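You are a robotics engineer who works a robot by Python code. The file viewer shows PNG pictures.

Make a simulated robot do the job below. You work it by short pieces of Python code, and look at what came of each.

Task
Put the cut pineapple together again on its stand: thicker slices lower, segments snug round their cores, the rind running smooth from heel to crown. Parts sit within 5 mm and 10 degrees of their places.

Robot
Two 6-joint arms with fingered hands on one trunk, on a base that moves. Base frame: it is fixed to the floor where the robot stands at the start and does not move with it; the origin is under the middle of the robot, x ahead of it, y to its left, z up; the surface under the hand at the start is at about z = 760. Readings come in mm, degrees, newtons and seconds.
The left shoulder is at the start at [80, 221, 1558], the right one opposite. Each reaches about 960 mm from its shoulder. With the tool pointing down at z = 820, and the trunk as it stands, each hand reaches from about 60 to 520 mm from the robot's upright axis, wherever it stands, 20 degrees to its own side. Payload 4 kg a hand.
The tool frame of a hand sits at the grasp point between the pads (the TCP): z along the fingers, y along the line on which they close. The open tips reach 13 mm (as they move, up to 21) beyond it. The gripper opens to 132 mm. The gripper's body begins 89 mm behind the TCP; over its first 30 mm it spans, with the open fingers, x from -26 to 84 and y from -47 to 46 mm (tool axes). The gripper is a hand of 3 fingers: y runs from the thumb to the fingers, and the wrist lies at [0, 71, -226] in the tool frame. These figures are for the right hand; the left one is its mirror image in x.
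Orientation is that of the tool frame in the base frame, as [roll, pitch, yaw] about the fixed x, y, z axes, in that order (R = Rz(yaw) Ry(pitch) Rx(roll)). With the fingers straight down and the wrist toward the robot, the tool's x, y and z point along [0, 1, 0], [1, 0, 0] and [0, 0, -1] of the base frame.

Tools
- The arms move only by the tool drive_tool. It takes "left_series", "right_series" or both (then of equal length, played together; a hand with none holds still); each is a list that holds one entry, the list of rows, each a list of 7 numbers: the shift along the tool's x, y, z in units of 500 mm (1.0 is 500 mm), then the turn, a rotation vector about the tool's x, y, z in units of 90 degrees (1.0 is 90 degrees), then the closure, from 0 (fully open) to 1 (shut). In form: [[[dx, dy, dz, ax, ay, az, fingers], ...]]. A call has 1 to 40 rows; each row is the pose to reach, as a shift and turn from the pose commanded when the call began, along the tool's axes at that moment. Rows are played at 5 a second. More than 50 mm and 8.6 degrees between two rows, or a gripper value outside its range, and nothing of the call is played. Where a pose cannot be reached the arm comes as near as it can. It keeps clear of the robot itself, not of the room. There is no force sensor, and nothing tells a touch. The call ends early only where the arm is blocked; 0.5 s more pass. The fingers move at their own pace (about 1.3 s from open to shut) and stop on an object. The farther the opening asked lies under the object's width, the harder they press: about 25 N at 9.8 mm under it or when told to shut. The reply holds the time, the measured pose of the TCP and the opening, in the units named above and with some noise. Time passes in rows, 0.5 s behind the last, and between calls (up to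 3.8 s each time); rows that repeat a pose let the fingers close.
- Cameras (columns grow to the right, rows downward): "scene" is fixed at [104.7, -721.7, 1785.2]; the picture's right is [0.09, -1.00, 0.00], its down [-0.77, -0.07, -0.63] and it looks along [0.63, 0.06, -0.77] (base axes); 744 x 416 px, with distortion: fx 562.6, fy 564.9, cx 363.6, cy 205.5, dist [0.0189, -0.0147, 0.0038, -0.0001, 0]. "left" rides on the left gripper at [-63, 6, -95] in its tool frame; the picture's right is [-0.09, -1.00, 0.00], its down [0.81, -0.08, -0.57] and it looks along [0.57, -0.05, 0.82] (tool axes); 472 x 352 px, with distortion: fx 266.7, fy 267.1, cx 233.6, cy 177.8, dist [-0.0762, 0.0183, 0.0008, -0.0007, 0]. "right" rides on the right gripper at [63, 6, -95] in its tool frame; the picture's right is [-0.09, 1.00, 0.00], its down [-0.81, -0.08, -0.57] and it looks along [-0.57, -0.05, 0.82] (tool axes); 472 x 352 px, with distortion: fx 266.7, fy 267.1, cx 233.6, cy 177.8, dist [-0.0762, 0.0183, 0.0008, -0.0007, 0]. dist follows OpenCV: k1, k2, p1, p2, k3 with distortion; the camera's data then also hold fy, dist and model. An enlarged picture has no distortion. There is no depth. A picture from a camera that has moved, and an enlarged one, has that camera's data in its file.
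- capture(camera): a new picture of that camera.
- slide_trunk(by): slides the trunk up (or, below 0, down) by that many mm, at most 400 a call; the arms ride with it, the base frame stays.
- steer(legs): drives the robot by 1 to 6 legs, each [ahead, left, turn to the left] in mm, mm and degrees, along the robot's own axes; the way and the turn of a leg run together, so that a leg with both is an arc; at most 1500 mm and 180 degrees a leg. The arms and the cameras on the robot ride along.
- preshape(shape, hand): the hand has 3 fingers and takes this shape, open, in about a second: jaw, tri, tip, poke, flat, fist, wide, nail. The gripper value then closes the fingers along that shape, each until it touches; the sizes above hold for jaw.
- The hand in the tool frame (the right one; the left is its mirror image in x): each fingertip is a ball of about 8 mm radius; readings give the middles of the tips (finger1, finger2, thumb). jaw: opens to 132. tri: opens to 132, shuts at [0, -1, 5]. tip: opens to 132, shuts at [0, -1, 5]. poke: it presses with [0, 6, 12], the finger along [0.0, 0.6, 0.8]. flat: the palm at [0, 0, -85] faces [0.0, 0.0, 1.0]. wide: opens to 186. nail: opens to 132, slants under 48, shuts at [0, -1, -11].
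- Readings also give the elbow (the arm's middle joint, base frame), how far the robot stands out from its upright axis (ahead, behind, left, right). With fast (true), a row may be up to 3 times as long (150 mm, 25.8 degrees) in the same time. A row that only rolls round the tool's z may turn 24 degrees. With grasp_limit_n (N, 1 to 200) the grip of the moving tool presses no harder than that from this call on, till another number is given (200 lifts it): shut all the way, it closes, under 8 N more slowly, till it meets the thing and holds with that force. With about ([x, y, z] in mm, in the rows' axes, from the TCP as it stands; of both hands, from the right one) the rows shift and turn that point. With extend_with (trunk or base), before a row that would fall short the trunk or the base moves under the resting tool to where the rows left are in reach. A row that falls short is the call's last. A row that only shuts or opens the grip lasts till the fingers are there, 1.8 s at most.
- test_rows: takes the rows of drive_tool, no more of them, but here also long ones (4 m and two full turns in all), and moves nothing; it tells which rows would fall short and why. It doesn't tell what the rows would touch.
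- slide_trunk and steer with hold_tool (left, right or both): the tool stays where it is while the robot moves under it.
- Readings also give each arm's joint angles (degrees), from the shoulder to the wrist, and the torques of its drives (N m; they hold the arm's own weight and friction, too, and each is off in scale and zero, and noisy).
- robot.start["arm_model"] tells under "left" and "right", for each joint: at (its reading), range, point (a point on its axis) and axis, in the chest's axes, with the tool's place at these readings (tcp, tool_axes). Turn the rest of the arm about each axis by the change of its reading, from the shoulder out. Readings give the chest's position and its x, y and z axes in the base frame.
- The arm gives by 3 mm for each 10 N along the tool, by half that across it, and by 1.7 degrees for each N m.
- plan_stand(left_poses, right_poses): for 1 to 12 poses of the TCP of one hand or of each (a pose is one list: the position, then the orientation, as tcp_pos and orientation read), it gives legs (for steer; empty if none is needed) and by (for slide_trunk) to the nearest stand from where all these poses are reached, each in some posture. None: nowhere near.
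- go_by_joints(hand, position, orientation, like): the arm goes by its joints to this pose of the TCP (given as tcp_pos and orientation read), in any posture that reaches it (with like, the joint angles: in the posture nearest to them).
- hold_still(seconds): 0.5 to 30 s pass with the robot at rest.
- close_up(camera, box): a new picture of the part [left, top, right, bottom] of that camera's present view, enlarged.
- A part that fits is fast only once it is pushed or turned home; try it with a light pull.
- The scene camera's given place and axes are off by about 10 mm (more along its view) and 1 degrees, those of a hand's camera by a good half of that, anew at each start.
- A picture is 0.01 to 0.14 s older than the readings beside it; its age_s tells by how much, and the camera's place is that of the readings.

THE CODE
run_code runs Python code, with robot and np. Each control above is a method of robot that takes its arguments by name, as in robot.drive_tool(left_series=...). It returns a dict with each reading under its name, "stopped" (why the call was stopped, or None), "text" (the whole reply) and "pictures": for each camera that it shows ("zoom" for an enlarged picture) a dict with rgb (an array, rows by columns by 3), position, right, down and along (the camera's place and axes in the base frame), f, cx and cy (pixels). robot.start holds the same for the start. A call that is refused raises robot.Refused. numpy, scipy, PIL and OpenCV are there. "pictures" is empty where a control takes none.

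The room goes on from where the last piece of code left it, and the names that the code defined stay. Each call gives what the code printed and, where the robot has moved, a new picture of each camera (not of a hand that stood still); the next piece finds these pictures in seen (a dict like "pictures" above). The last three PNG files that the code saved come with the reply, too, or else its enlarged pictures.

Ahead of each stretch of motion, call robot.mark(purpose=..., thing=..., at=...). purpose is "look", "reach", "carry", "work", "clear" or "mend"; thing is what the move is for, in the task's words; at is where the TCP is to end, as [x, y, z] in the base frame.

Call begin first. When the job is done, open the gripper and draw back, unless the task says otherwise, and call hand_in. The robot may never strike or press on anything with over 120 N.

Request:
begin()

```text
The code runs in /workdir/runs/start0.
clock: 0.0
left_tcp_pos: [560.0, -95.4, 985.2]
left_orientation: [-179.9, -0.1, 90.0]
left_gripper_width: 132.0
left_shape: jaw
left_fingertips: [[-11.9, 73.6, 5.0], [11.7, 73.9, 4.3], [-0.1, -74.3, 3.6]]
left_joint angles: [-30.0, 52.7, 0.0, 18.2, 19.4, -105.9, 29.4]
left_joint torques: [-2.02, 21.48, 0.51, 8.25, 0.1, -0.72, 0.5]
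left_elbow: [356.9, 58.0, 1363.2]
right_tcp_pos: [600.5, -222.2, 942.6]
right_orientation: [-179.9, -0.1, 90.0]
right_gripper_width: 131.9
right_shape: jaw
right_fingertips: [[11.6, 74.2, 4.5], [-12.0, 73.5, 5.2], [0.5, -74.7, 4.0]]
right_joint angles: [0.0, 38.8, 0.0, 37.3, 0.0, -115.9, 0.0]
right_joint torques: [-0.62, 17.27, -1.41, 5.18, 0.22, -0.63, 0.11]
right_elbow: [343.7, -221.9, 1289.7]
trunk travel left (down, up): [-811.0, 29.0]
robot x, y, heading: [-2.4, -3.9, 0.4]
stands out: [726.0, 290.0, 317.0, 294.0]
chest position: [5.5, -1.8, 1557.8]
chest axes: [[1.0, 0.0, -0.0036], [0.0, 1.0, 0.0009], [0.0036, -0.0009, 1.0]]
at 0 s; pictures: scene, right, left
```

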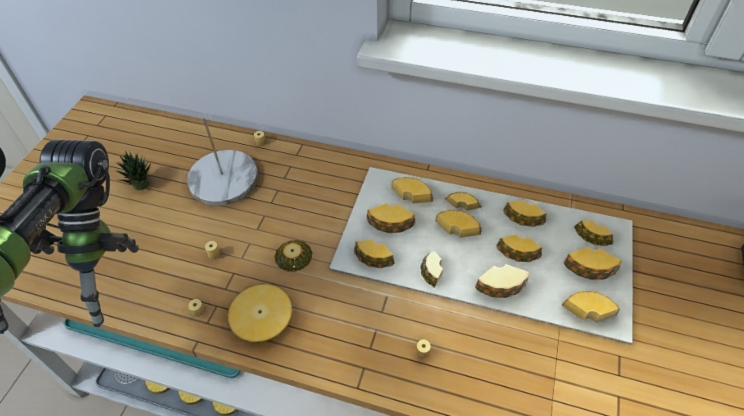

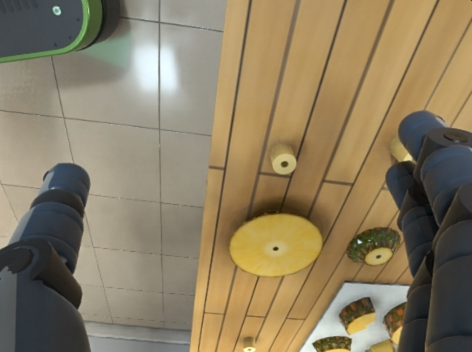

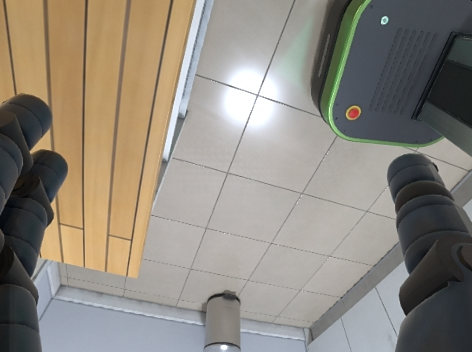

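```python
import json
from PIL import Image
print(robot.start.keys())
print(json.dumps(robot.start['arm_model'],indent=0)[:4000] if not isinstance(robot.start['arm_model'],str) else robot.start['arm_model'])
for k,v in robot.start['pictures'].items():
    print(k,{a:(b if a!='rgb' else b.shape) for a,b in v.items()})
z1=robot.close_up(camera='scene',box=[100,100,340,260])
z2=robot.close_up(camera='scene',box=[320,150,500,300])
z3=robot.close_up(camera='scene',box=[465,180,645,345])
for z in (z1,z2,z3):
    print(z['text']); print({a:(b if a!='rgb' else b.shape) for a,b in z['pictures']['zoom'].items()})
```

```text
dict_keys(['stopped', 'text', 'clock', 'left_tcp_pos', 'left_orientation', 'left_gripper_width', 'left_shape', 'left_fingertips', 'left_joint angles', 'left_joint torques', 'left_elbow', 'right_tcp_pos', 'right_orientation', 'right_gripper_width', 'right_shape', 'right_fingertips', 'right_joint angles', 'right_joint torques', 'right_elbow', 'trunk travel left (down, up)', 'robot x, y, heading', 'stands out', 'chest position', 'chest axes', 'pictures', 'arm_model'])
{
"left": {
"at": [
-29.97,
52.66,
0.0,
18.25,
19.43,
-105.9,
29.4
],
"range": [
[
-107.0,
107.0
],
[
-66.0,
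124.0
],
[
0.0,
0.0
],
[
2.0,
147.0
],
[
-164.0,
164.0
],
[
-115.0,
115.0
],
[
-172.0,
172.0
]
],
"point": [
[
74.1,
222.4,
103.8
],
[
74.5,
222.3,
0.2
],
[
152.2,
177.6,
-67.7
],
[
353.4,
61.7,
-195.9
],
[
432.5,
16.2,
-267.2
],
[
623.1,
-93.7,
-342.5
],
[
578.5,
-93.7,
-396.4
]
],
"axis": [
[
-0.0036,
0.0009,
1.0
],
[
-0.4995,
-0.8663,
-0.001
],
[
0.0,
0.0,
0.0
],
[
-0.4995,
-0.8663,
-0.001
],
[
-0.8198,
0.4724,
0.3237
],
[
-0.3779,
-0.871,
0.3139
],
[
0.6384,
0.0004,
0.7697
]
],
"slides": [
false,
false,
false,
false,
false,
false,
false
],
"tcp": [
553.7,
-93.8,
-568.5
],
"tool_axes": [
[
0.0002,
1.0,
-0.0006
],
[
1.0,
-0.0002,
0.0057
],
[
0.0057,
-0.0006,
-1.0
]
]
},
"right": {
"at": [
0.0,
38.78,
0.0,
37.28,
0.0,
-115.92,
0.0
],
"range": [
[
-107.0,
107.0
],
[
-66.0,
124.0
],
[
0.0,
0.0
],
[
2.0,
147.0
],
[
-164.0,
164.0
],
[
-115.0,
115.0
],
[
-172.0,
172.0
]
],
"point": [
[
74.1,
-219.3,
104.2
],
[
74.5,
-219.4,
0.6
],
[
145.2,
-219.4,
-86.8
],
[
339.9,
-219.6,
-267.0
],
[
437.2,
-219.7,
-329.8
],
[
663.1,
-219.7,
-385.1
],
[
618.4,
-219.8,
-439.0
]
],
"axis": [
[
0.0036,
-0.0009,
-1.0
],
[
-0.0001,
-1.0,
0.0009
],
[
0.0,
0.0,
0.0
],
[
-0.0001,
-1.0,
0.0009
],
[
0.9714,
-0.0003,
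-0.2375
],
[
0.0,
-1.0,
0.001
],
[
-0.6383,
-0.0008,
-0.7698
]
],
"slides": [
false,
false,
false,
false,
false,
false,
false
],
"tcp": [
593.7,
-220.0,
-611.1
],
"tool_axes": [
[
0.0,
1.0,
-0.001
],
[
1.0,
0.0,
0.0059
],
[
0.0059,
-0.001,
-1.0
]
]
}
}
scene {'position': array([ 104.7, -721.7, 1785.2]), 'right': array([ 0.0926, -0.9957,  0.    ]), 'down': array([-0.7698, -0.0716, -0.6343]), 'along': array([ 0.6316,  0.0587, -0.7731]), 'f': 562.6, 'cx': 363.6, 'cy': 205.5, 'fy': 564.9, 'dist': array([ 0.0189, -0.0147,  0.0038, -0.0001,  0.    ]), 'model': 'radial', 'age_s': 0.1, 'rgb': (416, 744, 3)}
right {'position': array([ 606.6, -159.2, 1036.6]), 'right': array([ 9.958e-01, -9.210e-02, -6.000e-04]), 'down': array([-0.0751, -0.8145,  0.5753]), 'along': array([-0.0535, -0.5728, -0.8179]), 'f': 266.7, 'cx': 233.6, 'cy': 177.8, 'fy': 267.1, 'dist': array([-0.0762,  0.0183,  0.0008, -0.0007,  0.    ]), 'model': 'radial', 'age_s': 0.023, 'rgb': (352, 472, 3)}
left {'position': array([ 566. , -159.7, 1079.9]), 'right': array([-0.9957, -0.0929,  0.003 ]), 'down': array([-0.0742,  0.813 ,  0.5775]), 'along': array([-0.0561,  0.5748, -0.8164]), 'f': 266.7, 'cx': 233.6, 'cy': 177.8, 'fy': 267.1, 'dist': array([-0.0762,  0.0183,  0.0008, -0.0007,  0.    ]), 'model': 'radial', 'age_s': 0.029, 'rgb': (352, 472, 3)}
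2.61 times; it has an f, cx and cy of its own
{'position': array([ 104.7, -721.7, 1785.2]), 'right': array([ 0.0926, -0.9957,  0.    ]), 'down': array([-0.7698, -0.0716, -0.6343]), 'along': array([ 0.6316,  0.0587, -0.7731]), 'f': 1470.0, 'cx': 746.2, 'cy': 275.1, 'age_s': 0.1, 'rgb': (417, 744, 3)}
2.79 times; it has an f, cx and cy of its own
{'position': array([ 104.7, -721.7, 1785.2]), 'right': array([ 0.0926, -0.9957,  0.    ]), 'down': array([-0.7698, -0.0716, -0.6343]), 'along': array([ 0.6316,  0.0587, -0.7731]), 'f': 1571.6, 'cx': 242.4, 'cy': 154.6, 'age_s': 0.1, 'rgb': (417, 744, 3)}
2.54 times; it has an f, cx and cy of its own
{'position': array([ 104.7, -721.7, 1785.2]), 'right': array([ 0.0926, -0.9957,  0.    ]), 'down': array([-0.7698, -0.0716, -0.6343]), 'along': array([ 0.6316,  0.0587, -0.7731]), 'f': 1428.9, 'cx': -112.6, 'cy': 65.6, 'age_s': 0.1, 'rgb': (417, 744, 3)}
at 0 s; pictures: 002_zoom.png, 003_zoom.png, 004_zoom.png
```

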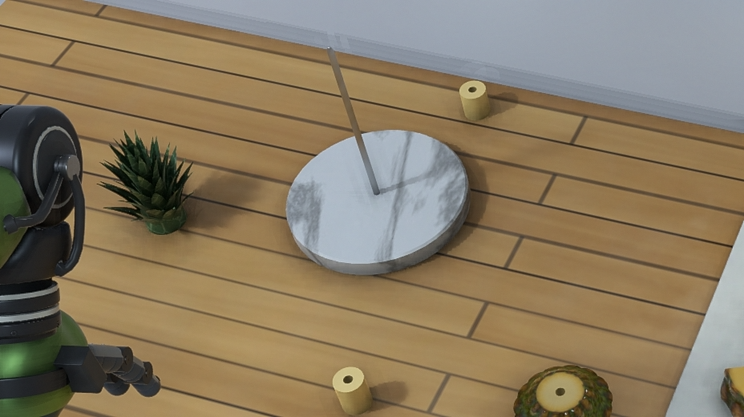

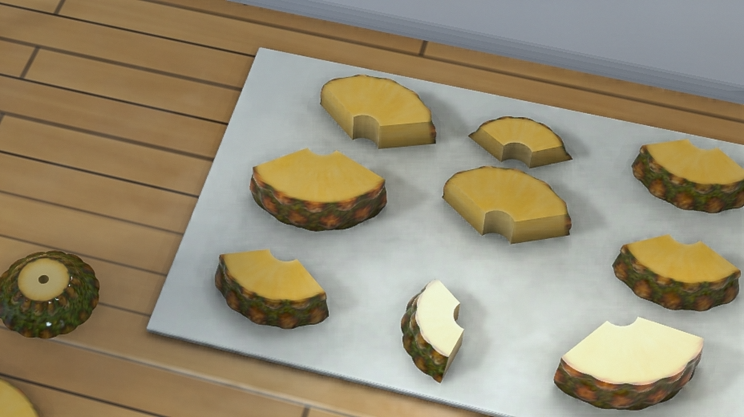

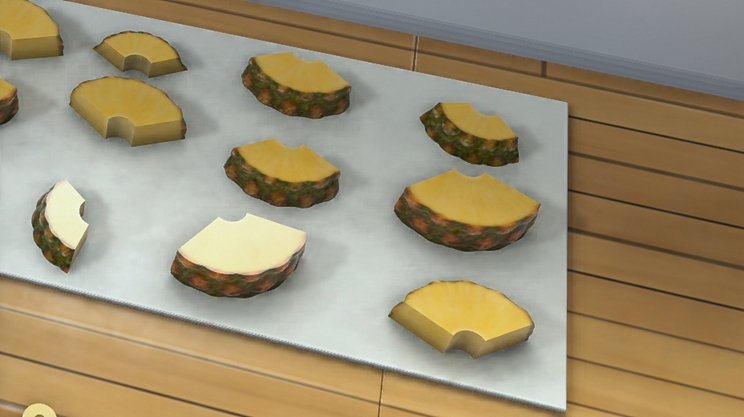

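```python
import cv2, pickle, os
os.makedirs('im',exist_ok=True)
def zoom(cam,cx,cy,w=124,h=None):
    if h is None: h = w*416/744 if cam=='scene' else w*352/472
    r=robot.close_up(camera=cam,box=[int(cx-w/2),int(cy-h/2),int(cx+w/2),int(cy+h/2)])
    return r['pictures']['zoom']
segpx={'A':(411,189),'B':(462,200),'C':(525,212),'D':(594,231),'E':(391,217),'F':(458,222),'G':(519,247),'H':(592,262),'I':(374,253),'J':(432,268),'K':(502,280),'L':(591,305)}
othpx={'c1':(259,138),'c2':(212,248),'c3':(196,306),'c4':(423,348),'heel':(260,313),'cap':(293,255),'crown':(134,170),'stand':(222,176),'spike':(210,140)}
Z={}
for k,(x,y) in {**segpx,**othpx}.items():
    Z[k]=zoom('scene',x,y)
    print(k,Z[k]['f'],Z[k]['cx'],Z[k]['cy'],Z[k]['rgb'].shape)
def mosaic(keys,name,crop=(172,572),n=3):
    ims=[]
    for k in keys:
        im=Z[k]['rgb'][:416,crop[0]:crop[1]].copy()
        cv2.putText(im,k,(5,25),cv2.FONT_HERSHEY_SIMPLEX,0.9,(255,0,0),2)
        ims.append(im)
    while len(ims)%n: ims.append(np.zeros_like(ims[0]))
    Image.fromarray(np.vstack([np.hstack(ims[i:i+n]) for i in range(0,len(ims),n)])).save(name)
mosaic(list('ABCDEF'),'m1.png');mosaic(list('GHIJKL'),'m2.png');mosaic(['c1','c2','c3','c4','heel','cap','crown','stand','spike'],'m3.png',crop=(142,602))
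```

```text
A 3375.3 87.4 310.1 (417, 744, 3)
B 3377.6 -218.4 244.7 (417, 744, 3)
C 3384.3 -597.3 173.6 (417, 744, 3)
D 3393.3 -1013.3 60.9 (417, 744, 3)
E 3375.3 207.8 142.8 (417, 744, 3)
F 3377.6 -194.4 113.4 (417, 744, 3)
G 3384.3 -560.8 -35.5 (417, 744, 3)
H 3393.3 -1000.5 -124.4 (417, 744, 3)
I 3375.3 309.5 -71.8 (417, 744, 3)
J 3379.8 -38.5 -161.4 (417, 744, 3)
K 3386.6 -459.1 -233.2 (417, 744, 3)
L 3393.3 -993.6 -381.0 (417, 744, 3)
c1 3379.8 999.8 616.0 (417, 744, 3)
c2 3386.6 1282.3 -41.6 (417, 744, 3)
c3 3391.1 1378.3 -388.3 (417, 744, 3)
c4 3384.3 15.7 -638.1 (417, 744, 3)
heel 3384.3 993.2 -429.5 (417, 744, 3)
cap 3379.8 795.5 -84.0 (417, 744, 3)
crown 3395.5 1753.8 426.6 (417, 744, 3)
stand 3382.1 1222.0 388.8 (417, 744, 3)
spike 3384.3 1294.8 604.7 (417, 744, 3)
at 0 s; pictures: m1.png, m2.png, m3.png
```

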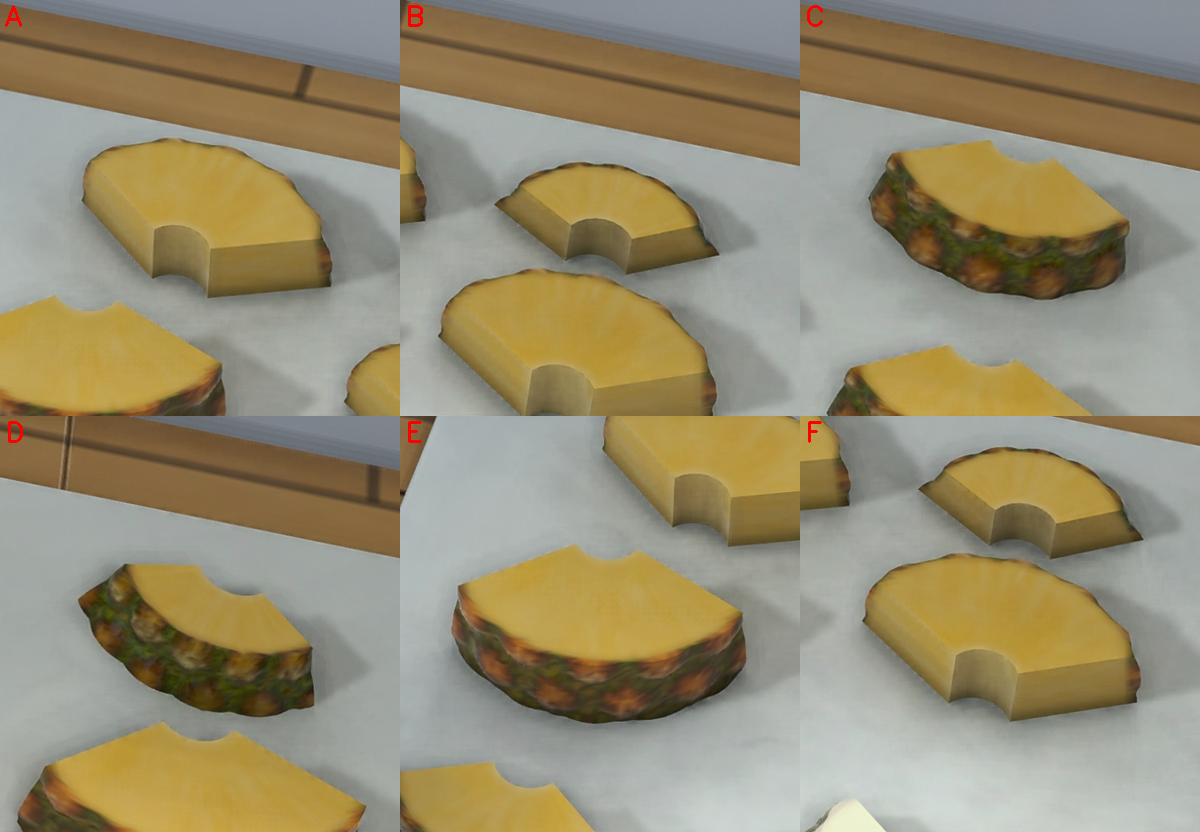

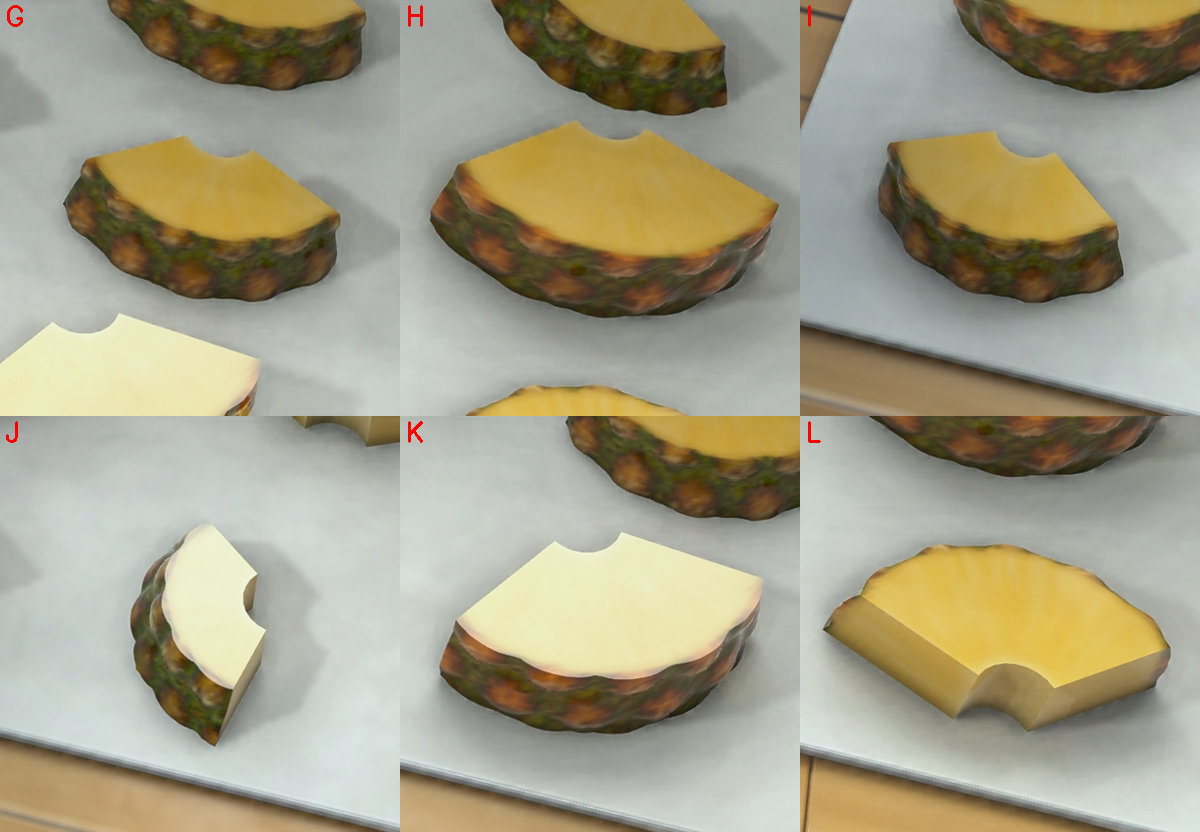

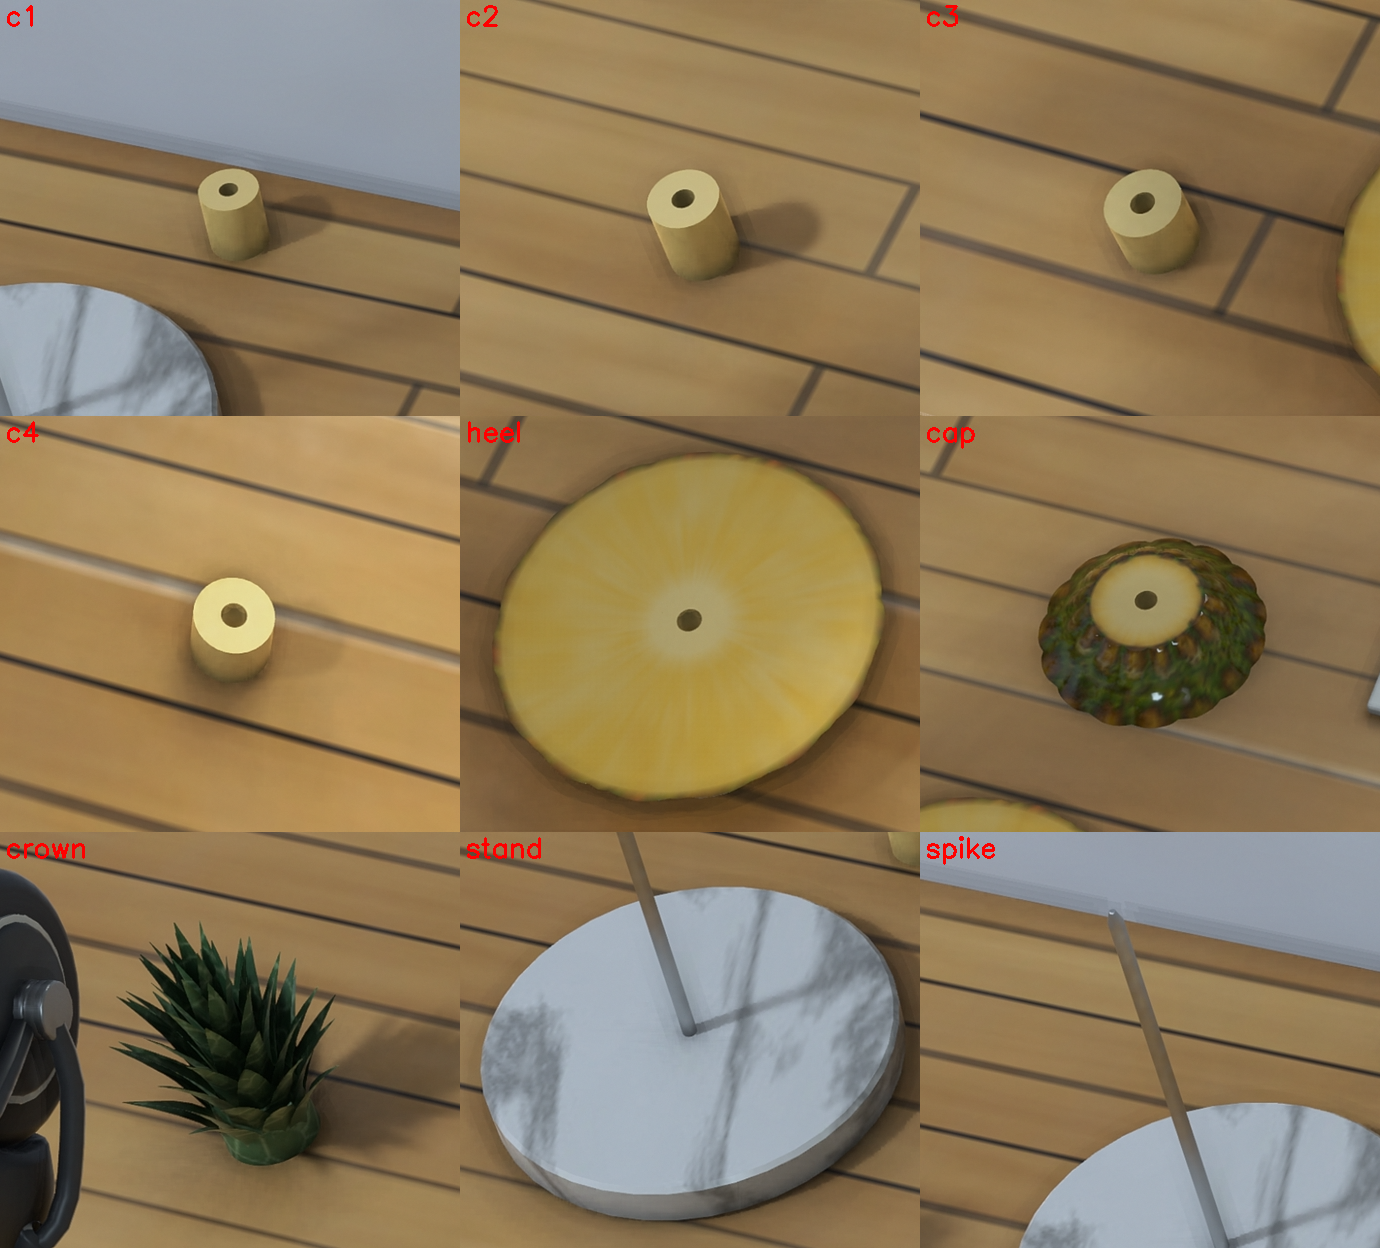

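```python
def ray(p,u,v):
    if 'dist' in p and p.get('dist') is not None:
        K=np.array([[p['f'],0,p['cx']],[0,p.get('fy',p['f']),p['cy']],[0,0,1.]])
        x,y=cv2.undistortPoints(np.array([[[u,v]]],float),K,np.array(p['dist'],float))[0,0]
    else:
        x,y=(u-p['cx'])/p['f'],(v-p['cy'])/p['f']
    d=np.array(p['along'])+x*np.array(p['right'])+y*np.array(p['down'])
    return np.array(p['position'],float),d/np.linalg.norm(d)
def onz(p,u,v,z):
    o,d=ray(p,u,v); return o+d*(z-o[2])/d[2]
def proj(p,P):
    P=np.atleast_2d(P)-np.array(p['position'])
    c=np.stack([P@np.array(p['right']),P@np.array(p['down']),P@np.array(p['along'])],1)
    if 'dist' in p and p.get('dist') is not None:
        K=np.array([[p['f'],0,p['cx']],[0,p.get('fy',p['f']),p['cy']],[0,0,1.]])
        return cv2.projectPoints(c,np.zeros(3),np.zeros(3),K,np.array(p['dist'],float))[0][:,0]
    return np.stack([p['f']*c[:,0]/c[:,2]+p['cx'],p['f']*c[:,1]/c[:,2]+p['cy']],1)
def tri(obs):
    A=np.zeros((3,3));b=np.zeros(3);R=[]
    for p,u,v in obs:
        o,d=ray(p,u,v);M=np.eye(3)-np.outer(d,d);A+=M;b+=M@o;R.append((M,o))
    X=np.linalg.solve(A,b)
    return X,[round(float(np.linalg.norm(M@(X-o))),1) for M,o in R]
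np.set_printoptions(precision=1,suppress=True,linewidth=160)
S0=robot.start['pictures']['scene'];R0=robot.start['pictures']['right'];L0=robot.start['pictures']['left']
for k,(x,y) in {**segpx,**othpx}.items(): print(k,onz(S0,x,y,780))
for nm,(u,v) in {'tabFL':(84,95),'tabback':(660,213),'tabfront':(400,412),'tabfront2':(5,297),'tray1':(370,168),'tray2':(633,220),'tray3':(632,341),'tray4':(331,268)}.items(): print(nm,onz(S0,u,v,760))
ZR={}
for k,(x,y,w) in {'c3':(284,160,80),'heel':(276,245,130),'cap':(374,246,80),'c4':(250,322,80),'c2':(400,150,80),'tray':(360,305,120)}.items():
    ZR[k]=zoom('right',x,y,w); print(k,ZR[k]['f'],ZR[k]['cx'],ZR[k]['cy'],ZR[k]['rgb'].shape)
ims=[ZR[k]['rgb'] for k in ZR]
Image.fromarray(np.vstack([np.hstack(ims[:3]),np.hstack(ims[3:])])).save('m4.png')
```

```text
A [ 986.5 -752.5  780. ]
B [ 963.8 -872.   780. ]
C [  941.5 -1014.6   780. ]
D [  901.7 -1162.1   780. ]
E [ 898.2 -710.5  780. ]
F [ 898.1 -861.8  780. ]
G [ 841.9 -992.8  780. ]
H [  817.6 -1144.1   780. ]
I [ 796.4 -680.   780. ]
J [ 769.8 -805.3  780. ]
K [ 754.1 -950.7  780. ]
L [  712.5 -1124.9   780. ]
c1 [1123.3 -357.8  780. ]
c2 [ 777.4 -328.3  780. ]
c3 [ 636.1 -333.8  780. ]
c4 [ 587.7 -790.8  780. ]
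heel [ 632.1 -465.2  780. ]
cap [ 775.2 -506.7  780. ]
crown [986.1 -79.  780. ]
stand [ 986.  -296.6  780. ]
spike [1104.7 -235.   780. ]
tabFL [1269.   173.1  760. ]
tabback [  985.5 -1331.8   760. ]
tabfront [ 470.4 -753.8  760. ]
tabfront2 [632.9  73.1 760. ]
tray1 [1063.7 -648.6  760. ]
tray2 [  958.3 -1265.2   760. ]
tray3 [  651.6 -1199.6   760. ]
tray4 [ 762.8 -589.9  760. ]
c3 1551.5 -60.5 283.0 (351, 472, 3)
heel 937.2 82.3 -64.0 (351, 472, 3)
cap 1452.9 -554.4 -205.3 (351, 472, 3)
c4 1481.6 141.0 -642.0 (351, 472, 3)
c2 1432.7 -691.7 335.3 (351, 472, 3)
tray 952.2 -237.9 -296.6 (351, 472, 3)
at 0 s; pictures: m4.png
```

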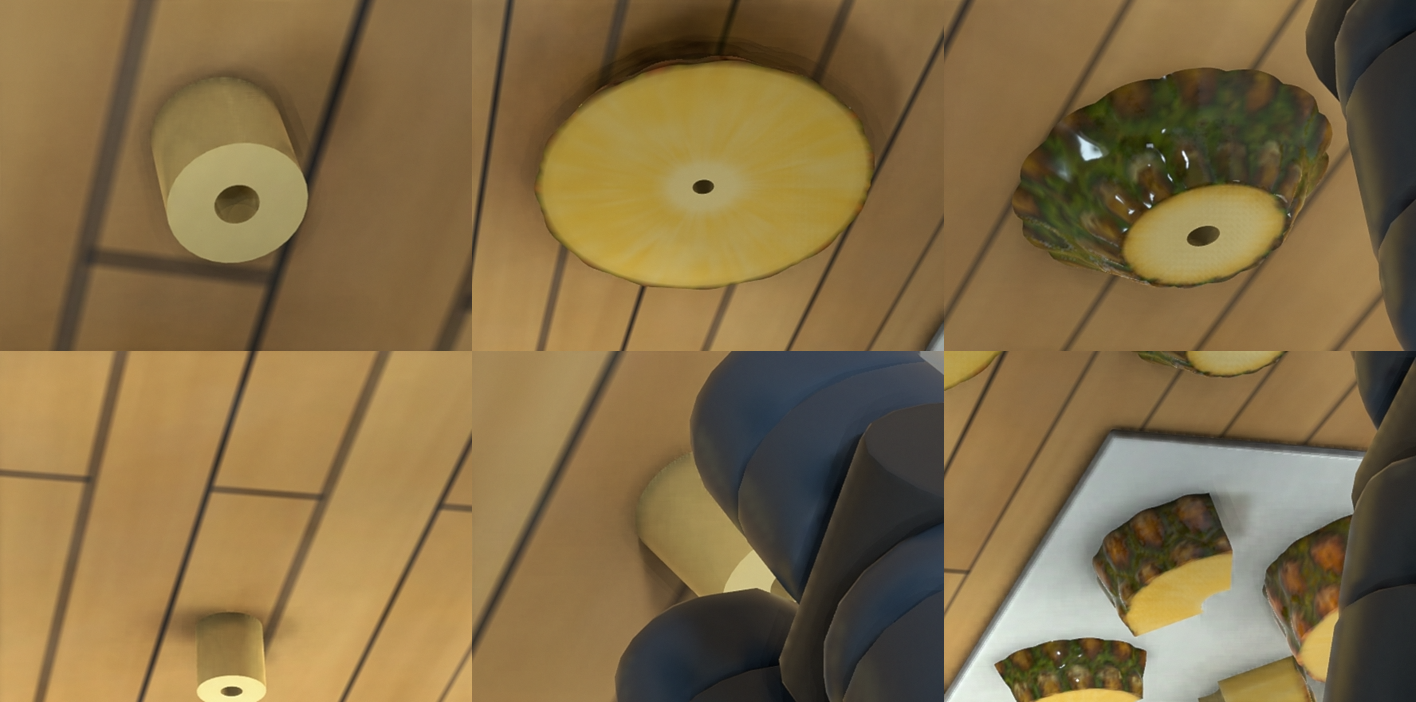

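```python
for k,a,b in [('c3',(364,203),(237,204)),('heel',(371,204),(231,187)),('cap',(368,184),(259,236)),('c4',(375,199),(231,340))]:
    print(k,tri([(Z[k],*a),(ZR[k],*b)]))
Image.fromarray(S0['rgb']).resize((1488,832),Image.LANCZOS).save('s0.png')
```

```text
c3 (array([ 647. , -328.2,  772.6]), [3.8, 3.8])
heel (array([ 636.4, -465.4,  782.7]), [2.6, 2.6])
cap (array([ 792.2, -502.6,  780.6]), [4.7, 4.7])
c4 (array([ 584.4, -790.4,  791.3]), [2.2, 2.2])
at 0 s; pictures: s0.png
```

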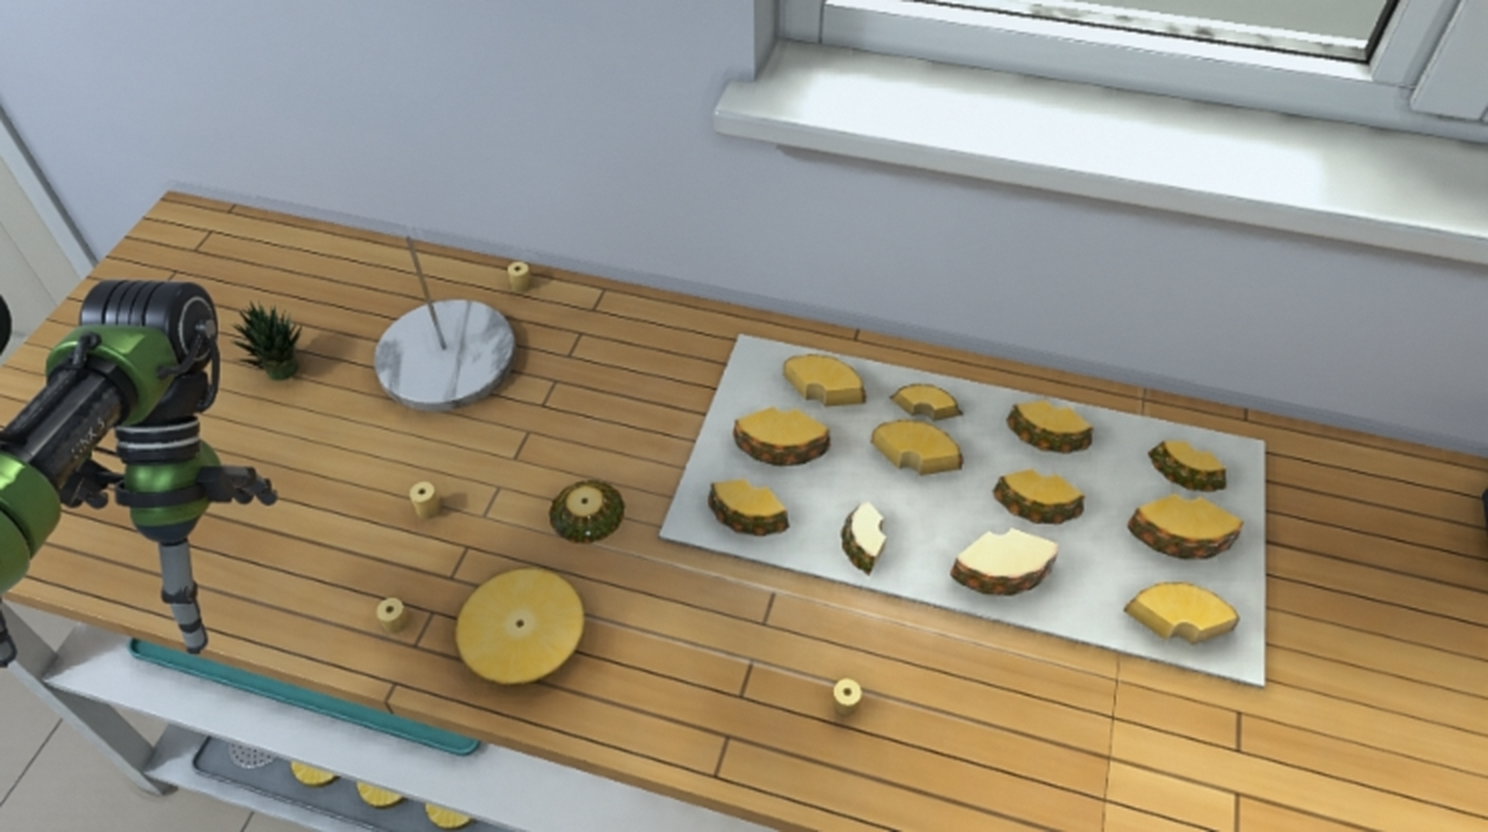

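```python
import time
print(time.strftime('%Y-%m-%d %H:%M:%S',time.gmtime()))
from scipy.spatial.transform import Rotation as Rot
def RofO(o): return Rot.from_euler('xyz',o,degrees=True).as_matrix()
def OofR(R): return Rot.from_matrix(R).as_euler('xyz',degrees=True)
st=robot.start
zh=zoom('scene',150,245,330)
im=zh['rgb'].copy()
for h in ('right','left'):
    R=RofO(st[h+'_orientation']);p=np.array(st[h+'_tcp_pos'])
    pts=[p]+[p+R@np.array(t) for t in st[h+'_fingertips']]+[p+R@np.array([0,71,-226]),p+R@np.array([0,0,-85]),p+R@np.array([63 if h=='right' else -63,6,-95])]
    for i,q in enumerate(proj(zh,np.array(pts))):
        cv2.circle(im,(int(q[0]),int(q[1])),3,(255,0,0),-1);cv2.putText(im,str(i),(int(q[0])+3,int(q[1])),0,0.4,(255,0,0),1)
Image.fromarray(im).resize((1488,834),Image.LANCZOS).save('h0.png')
Image.fromarray(np.hstack([R0['rgb'],L0['rgb']])).resize((1888,704),Image.LANCZOS).save('h1.png')
print([m for m in dir(robot) if not m.startswith('_')])
```

```text
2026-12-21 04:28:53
Traceback (most recent call last):
  File "code5", line 8, in <module>
    zh=zoom('scene',150,245,330)
  File "code2", line 6, in zoom
    r=robot.close_up(camera=cam,box=[int(cx-w/2),int(cy-h/2),int(cx+w/2),int(cy+h/2)])
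Refused: -15 is not a number from 0 to 744
at 0 s; pictures: none, as the robot has not moved
```

```python
def zoom(cam,cx,cy,w=124,h=None):
    W,H=(744,416) if cam=='scene' else (472,352)
    if h is None: h = w*H/W
    l=int(min(max(cx-w/2,0),W-w)); t=int(min(max(cy-h/2,0),H-h))
    r=robot.close_up(camera=cam,box=[l,t,int(l+w),int(t+h)])
    return r['pictures']['zoom']
zh=zoom('scene',170,240,360)
im=zh['rgb'].copy()
for h in ('right','left'):
    R=RofO(st[h+'_orientation']);p=np.array(st[h+'_tcp_pos'])
    pts=[p]+[p+R@np.array(t) for t in st[h+'_fingertips']]+[p+R@np.array([0,71,-226]),p+R@np.array([0,0,-85]),p+R@np.array([63 if h=='right' else -63,6,-95])]
    for i,q in enumerate(proj(zh,np.array(pts))):
        cv2.circle(im,(int(q[0]),int(q[1])),2,(255,0,0),-1);cv2.putText(im,str(i),(int(q[0])+3,int(q[1])),0,0.4,(255,0,0),1)
Image.fromarray(im[:,:372]).resize((1116,1251),Image.LANCZOS).save('h0.png')
Image.fromarray(np.hstack([R0['rgb'],L0['rgb']])).resize((1888,704),Image.LANCZOS).save('h1.png')
print([m for m in dir(robot) if not m.startswith('_')])
```

```text
['Refused', 'start']
at 0 s; pictures: h0.png, h1.png
```

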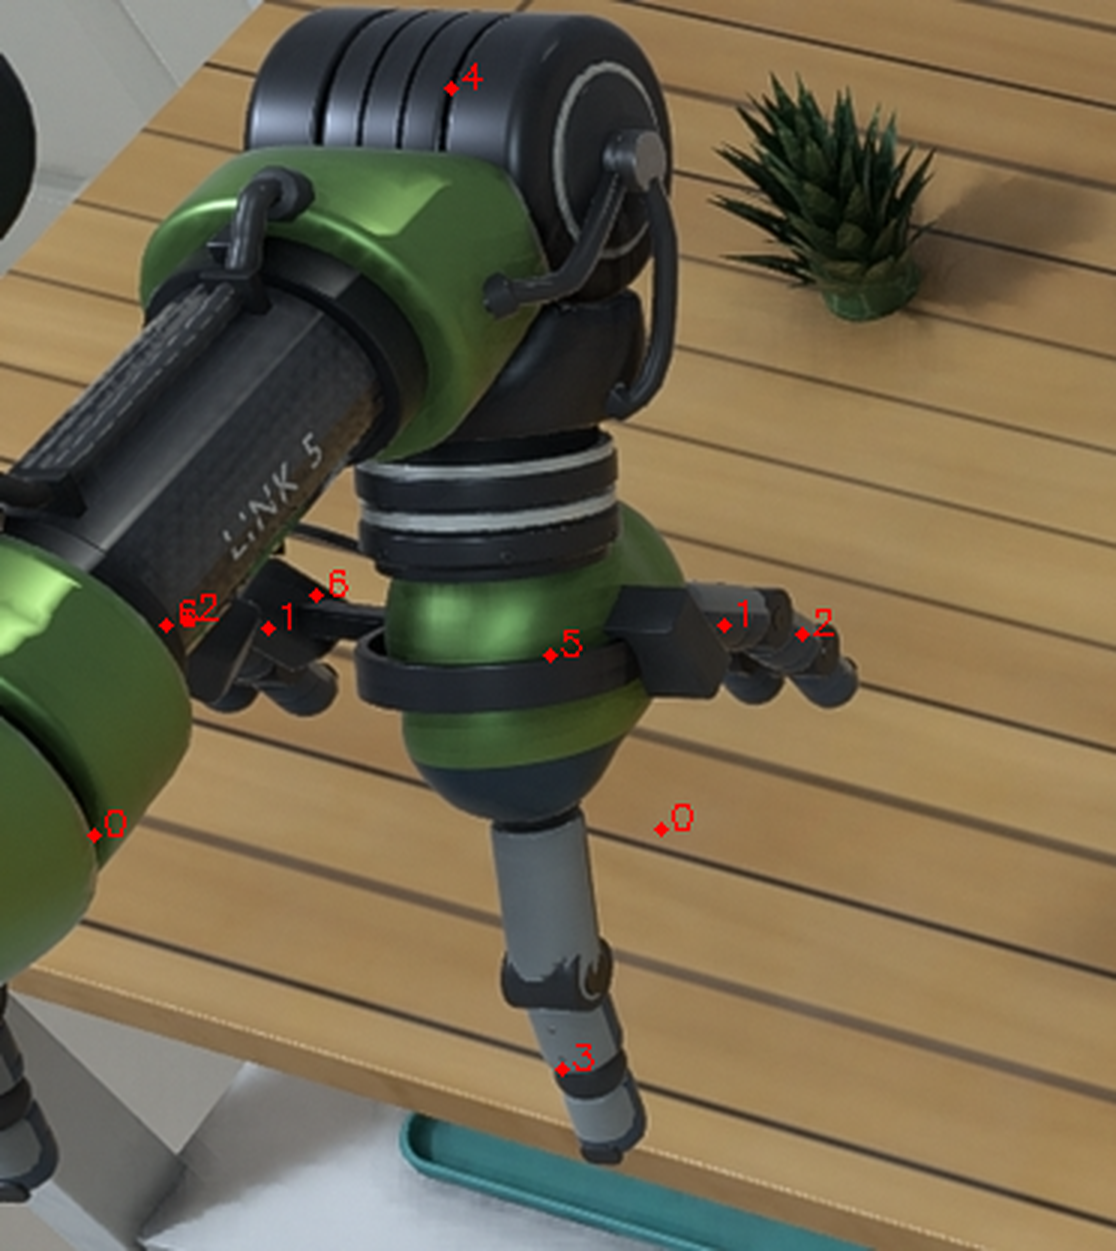

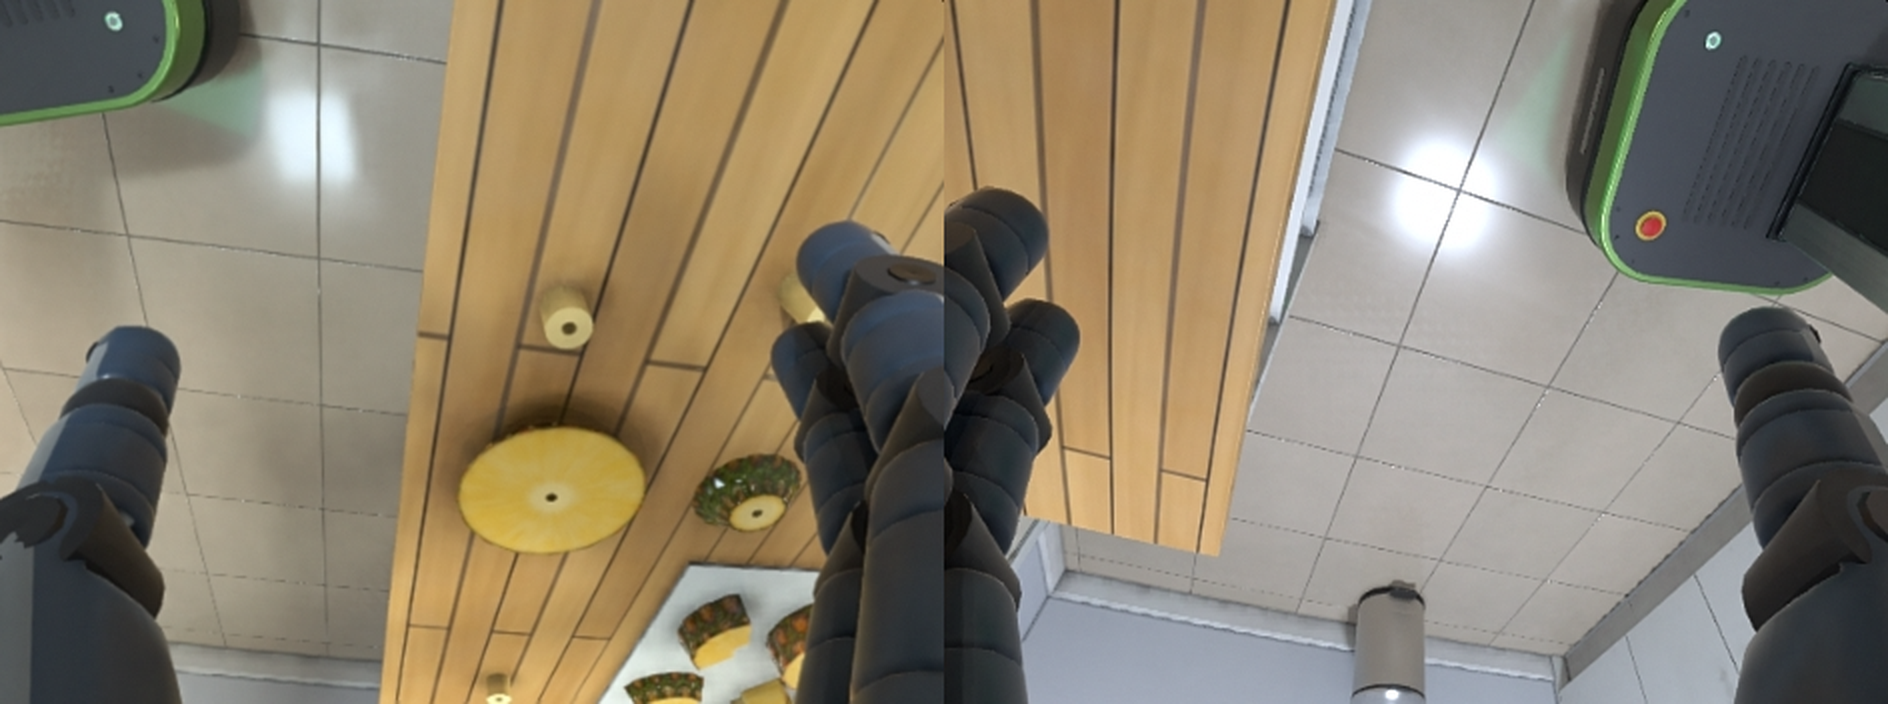

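```python
zA=zoom('scene',100,255,124); zB=zoom('scene',75,305,150)
Image.fromarray(np.vstack([zA['rgb'],zB['rgb']])).resize((1116,1251),Image.LANCZOS).save('h0.png')
def ortho(p,x0,x1,y0,y1,z,s=1.0):
    xs=np.arange(x1,x0,-1/s); ys=np.arange(y1,y0,-1/s)
    X,Y=np.meshgrid(xs,ys,indexing='ij')
    P=np.stack([X.ravel(),Y.ravel(),np.full(X.size,z)],1)
    q=projfast(p,P).reshape(X.shape+(2,)).astype(np.float32)
    return cv2.remap(p['rgb'],q[...,0],q[...,1],cv2.INTER_CUBIC,borderValue=0)
def projfast(p,P):
    P=np.atleast_2d(P)-np.array(p['position'])
    zc=P@np.array(p['along']); bad=zc<1; zc=np.where(bad,1,zc)
    x=P@np.array(p['right'])/zc;y=P@np.array(p['down'])/zc
    if p.get('dist') is not None:
        k1,k2,p1,p2,k3=p['dist'];r2=x*x+y*y;g=1+k1*r2+k2*r2*r2+k3*r2**3
        x,y=x*g+2*p1*x*y+p2*(r2+2*x*x),y*g+p1*(r2+2*y*y)+2*p2*x*y
    o=np.stack([p['f']*x+p['cx'],p.get('fy',p['f'])*y+p['cy']],1);o[bad]=-1e4
    return o
proj=projfast
zS=zoom('scene',290,320,330); zRr=zoom('right',330,215,280)
a=ortho(zS,480,880,-900,-200,760,1.6);b=ortho(zRr,480,880,-900,-200,760,1.6)
Image.fromarray(np.vstack([a,b])).save('o.png')
```

```text
at 0 s; pictures: h0.png, o.png
```

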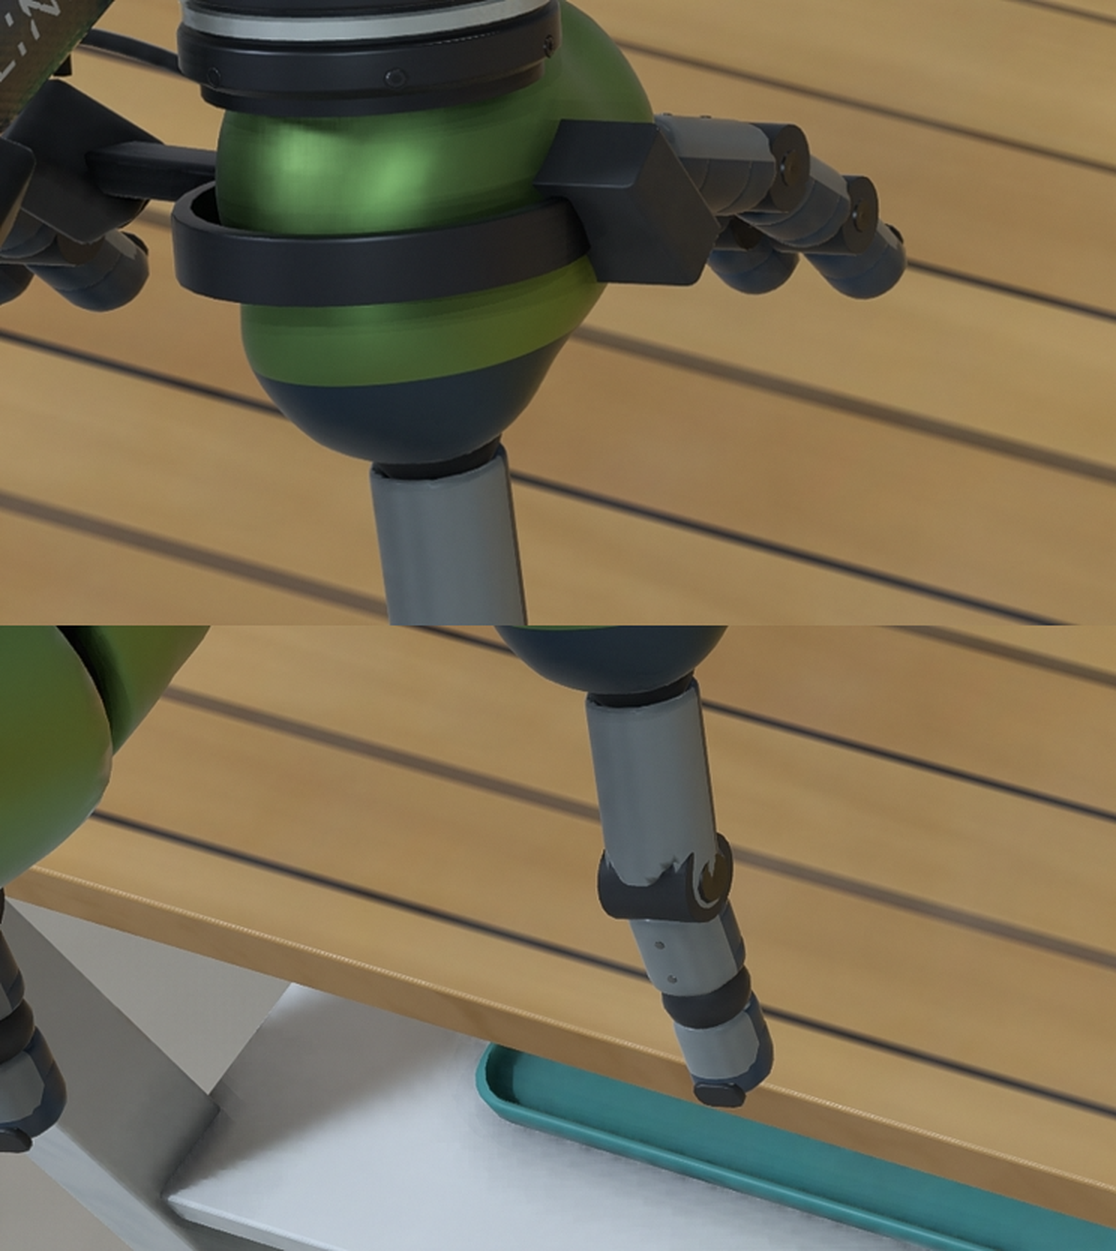

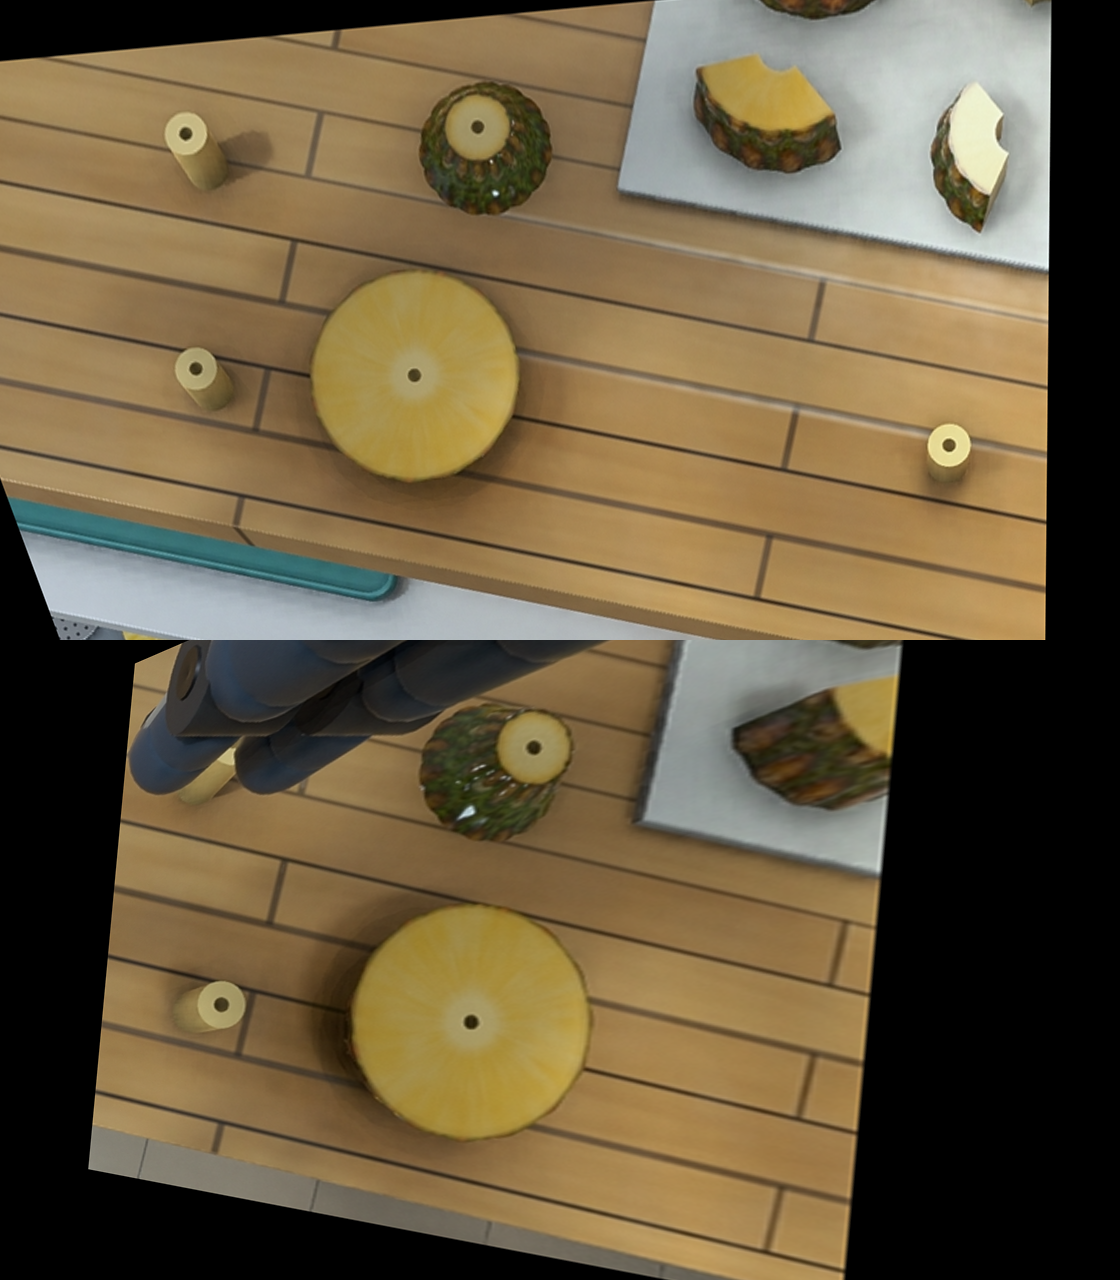

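```python
ZT={}
ZT['rt']=zoom('right',66,185,80);ZT['rf1']=zoom('right',420,135,80);ZT['rf2']=zoom('right',410,182,80)
ZT['lt']=zoom('left',412,176,80);ZT['lf1']=zoom('left',30,115,80);ZT['lf2']=zoom('left',48,168,80)
def circ_tip(p,P,r):
    o=np.array(p['position']);d=P-o;L=np.linalg.norm(d);d/=L
    a=np.cross(d,[0.3,0.5,0.8]);a/=np.linalg.norm(a);b=np.cross(d,a)
    t=np.linspace(0,2*np.pi,60);rr=r*np.sqrt(1-(r/L)**2)
    return proj(p,P-d*r*r/L+rr*(np.outer(np.cos(t),a)+np.outer(np.sin(t),b)))
def poly(im,q,c=(255,0,0),closed=False,s=1,th=1):
    q=np.asarray(q)
    if np.abs(q).max()>9000: return
    cv2.polylines(im,[np.round(((q+0.5)*s-0.5)*16).astype(np.int32)],closed,c,th,cv2.LINE_AA,4)
ims=[]
for k,h,i in [('rt','right',2),('rf1','right',0),('rf2','right',1),('lt','left',2),('lf1','left',0),('lf2','left',1)]:
    im=ZT[k]['rgb'].copy();im=(255*(im/255.)**0.6).astype(np.uint8)
    R=RofO(st[h+'_orientation']);p=np.array(st[h+'_tcp_pos'])
    poly(im,circ_tip(ZT[k],p+R@np.array(st[h+'_fingertips'][i]),9 if i==2 else 8))
    ims.append(im)
Image.fromarray(np.vstack([np.hstack(ims[:3]),np.hstack(ims[3:])])).save('m4.png')
```

```text
at 0 s; pictures: m4.png
```

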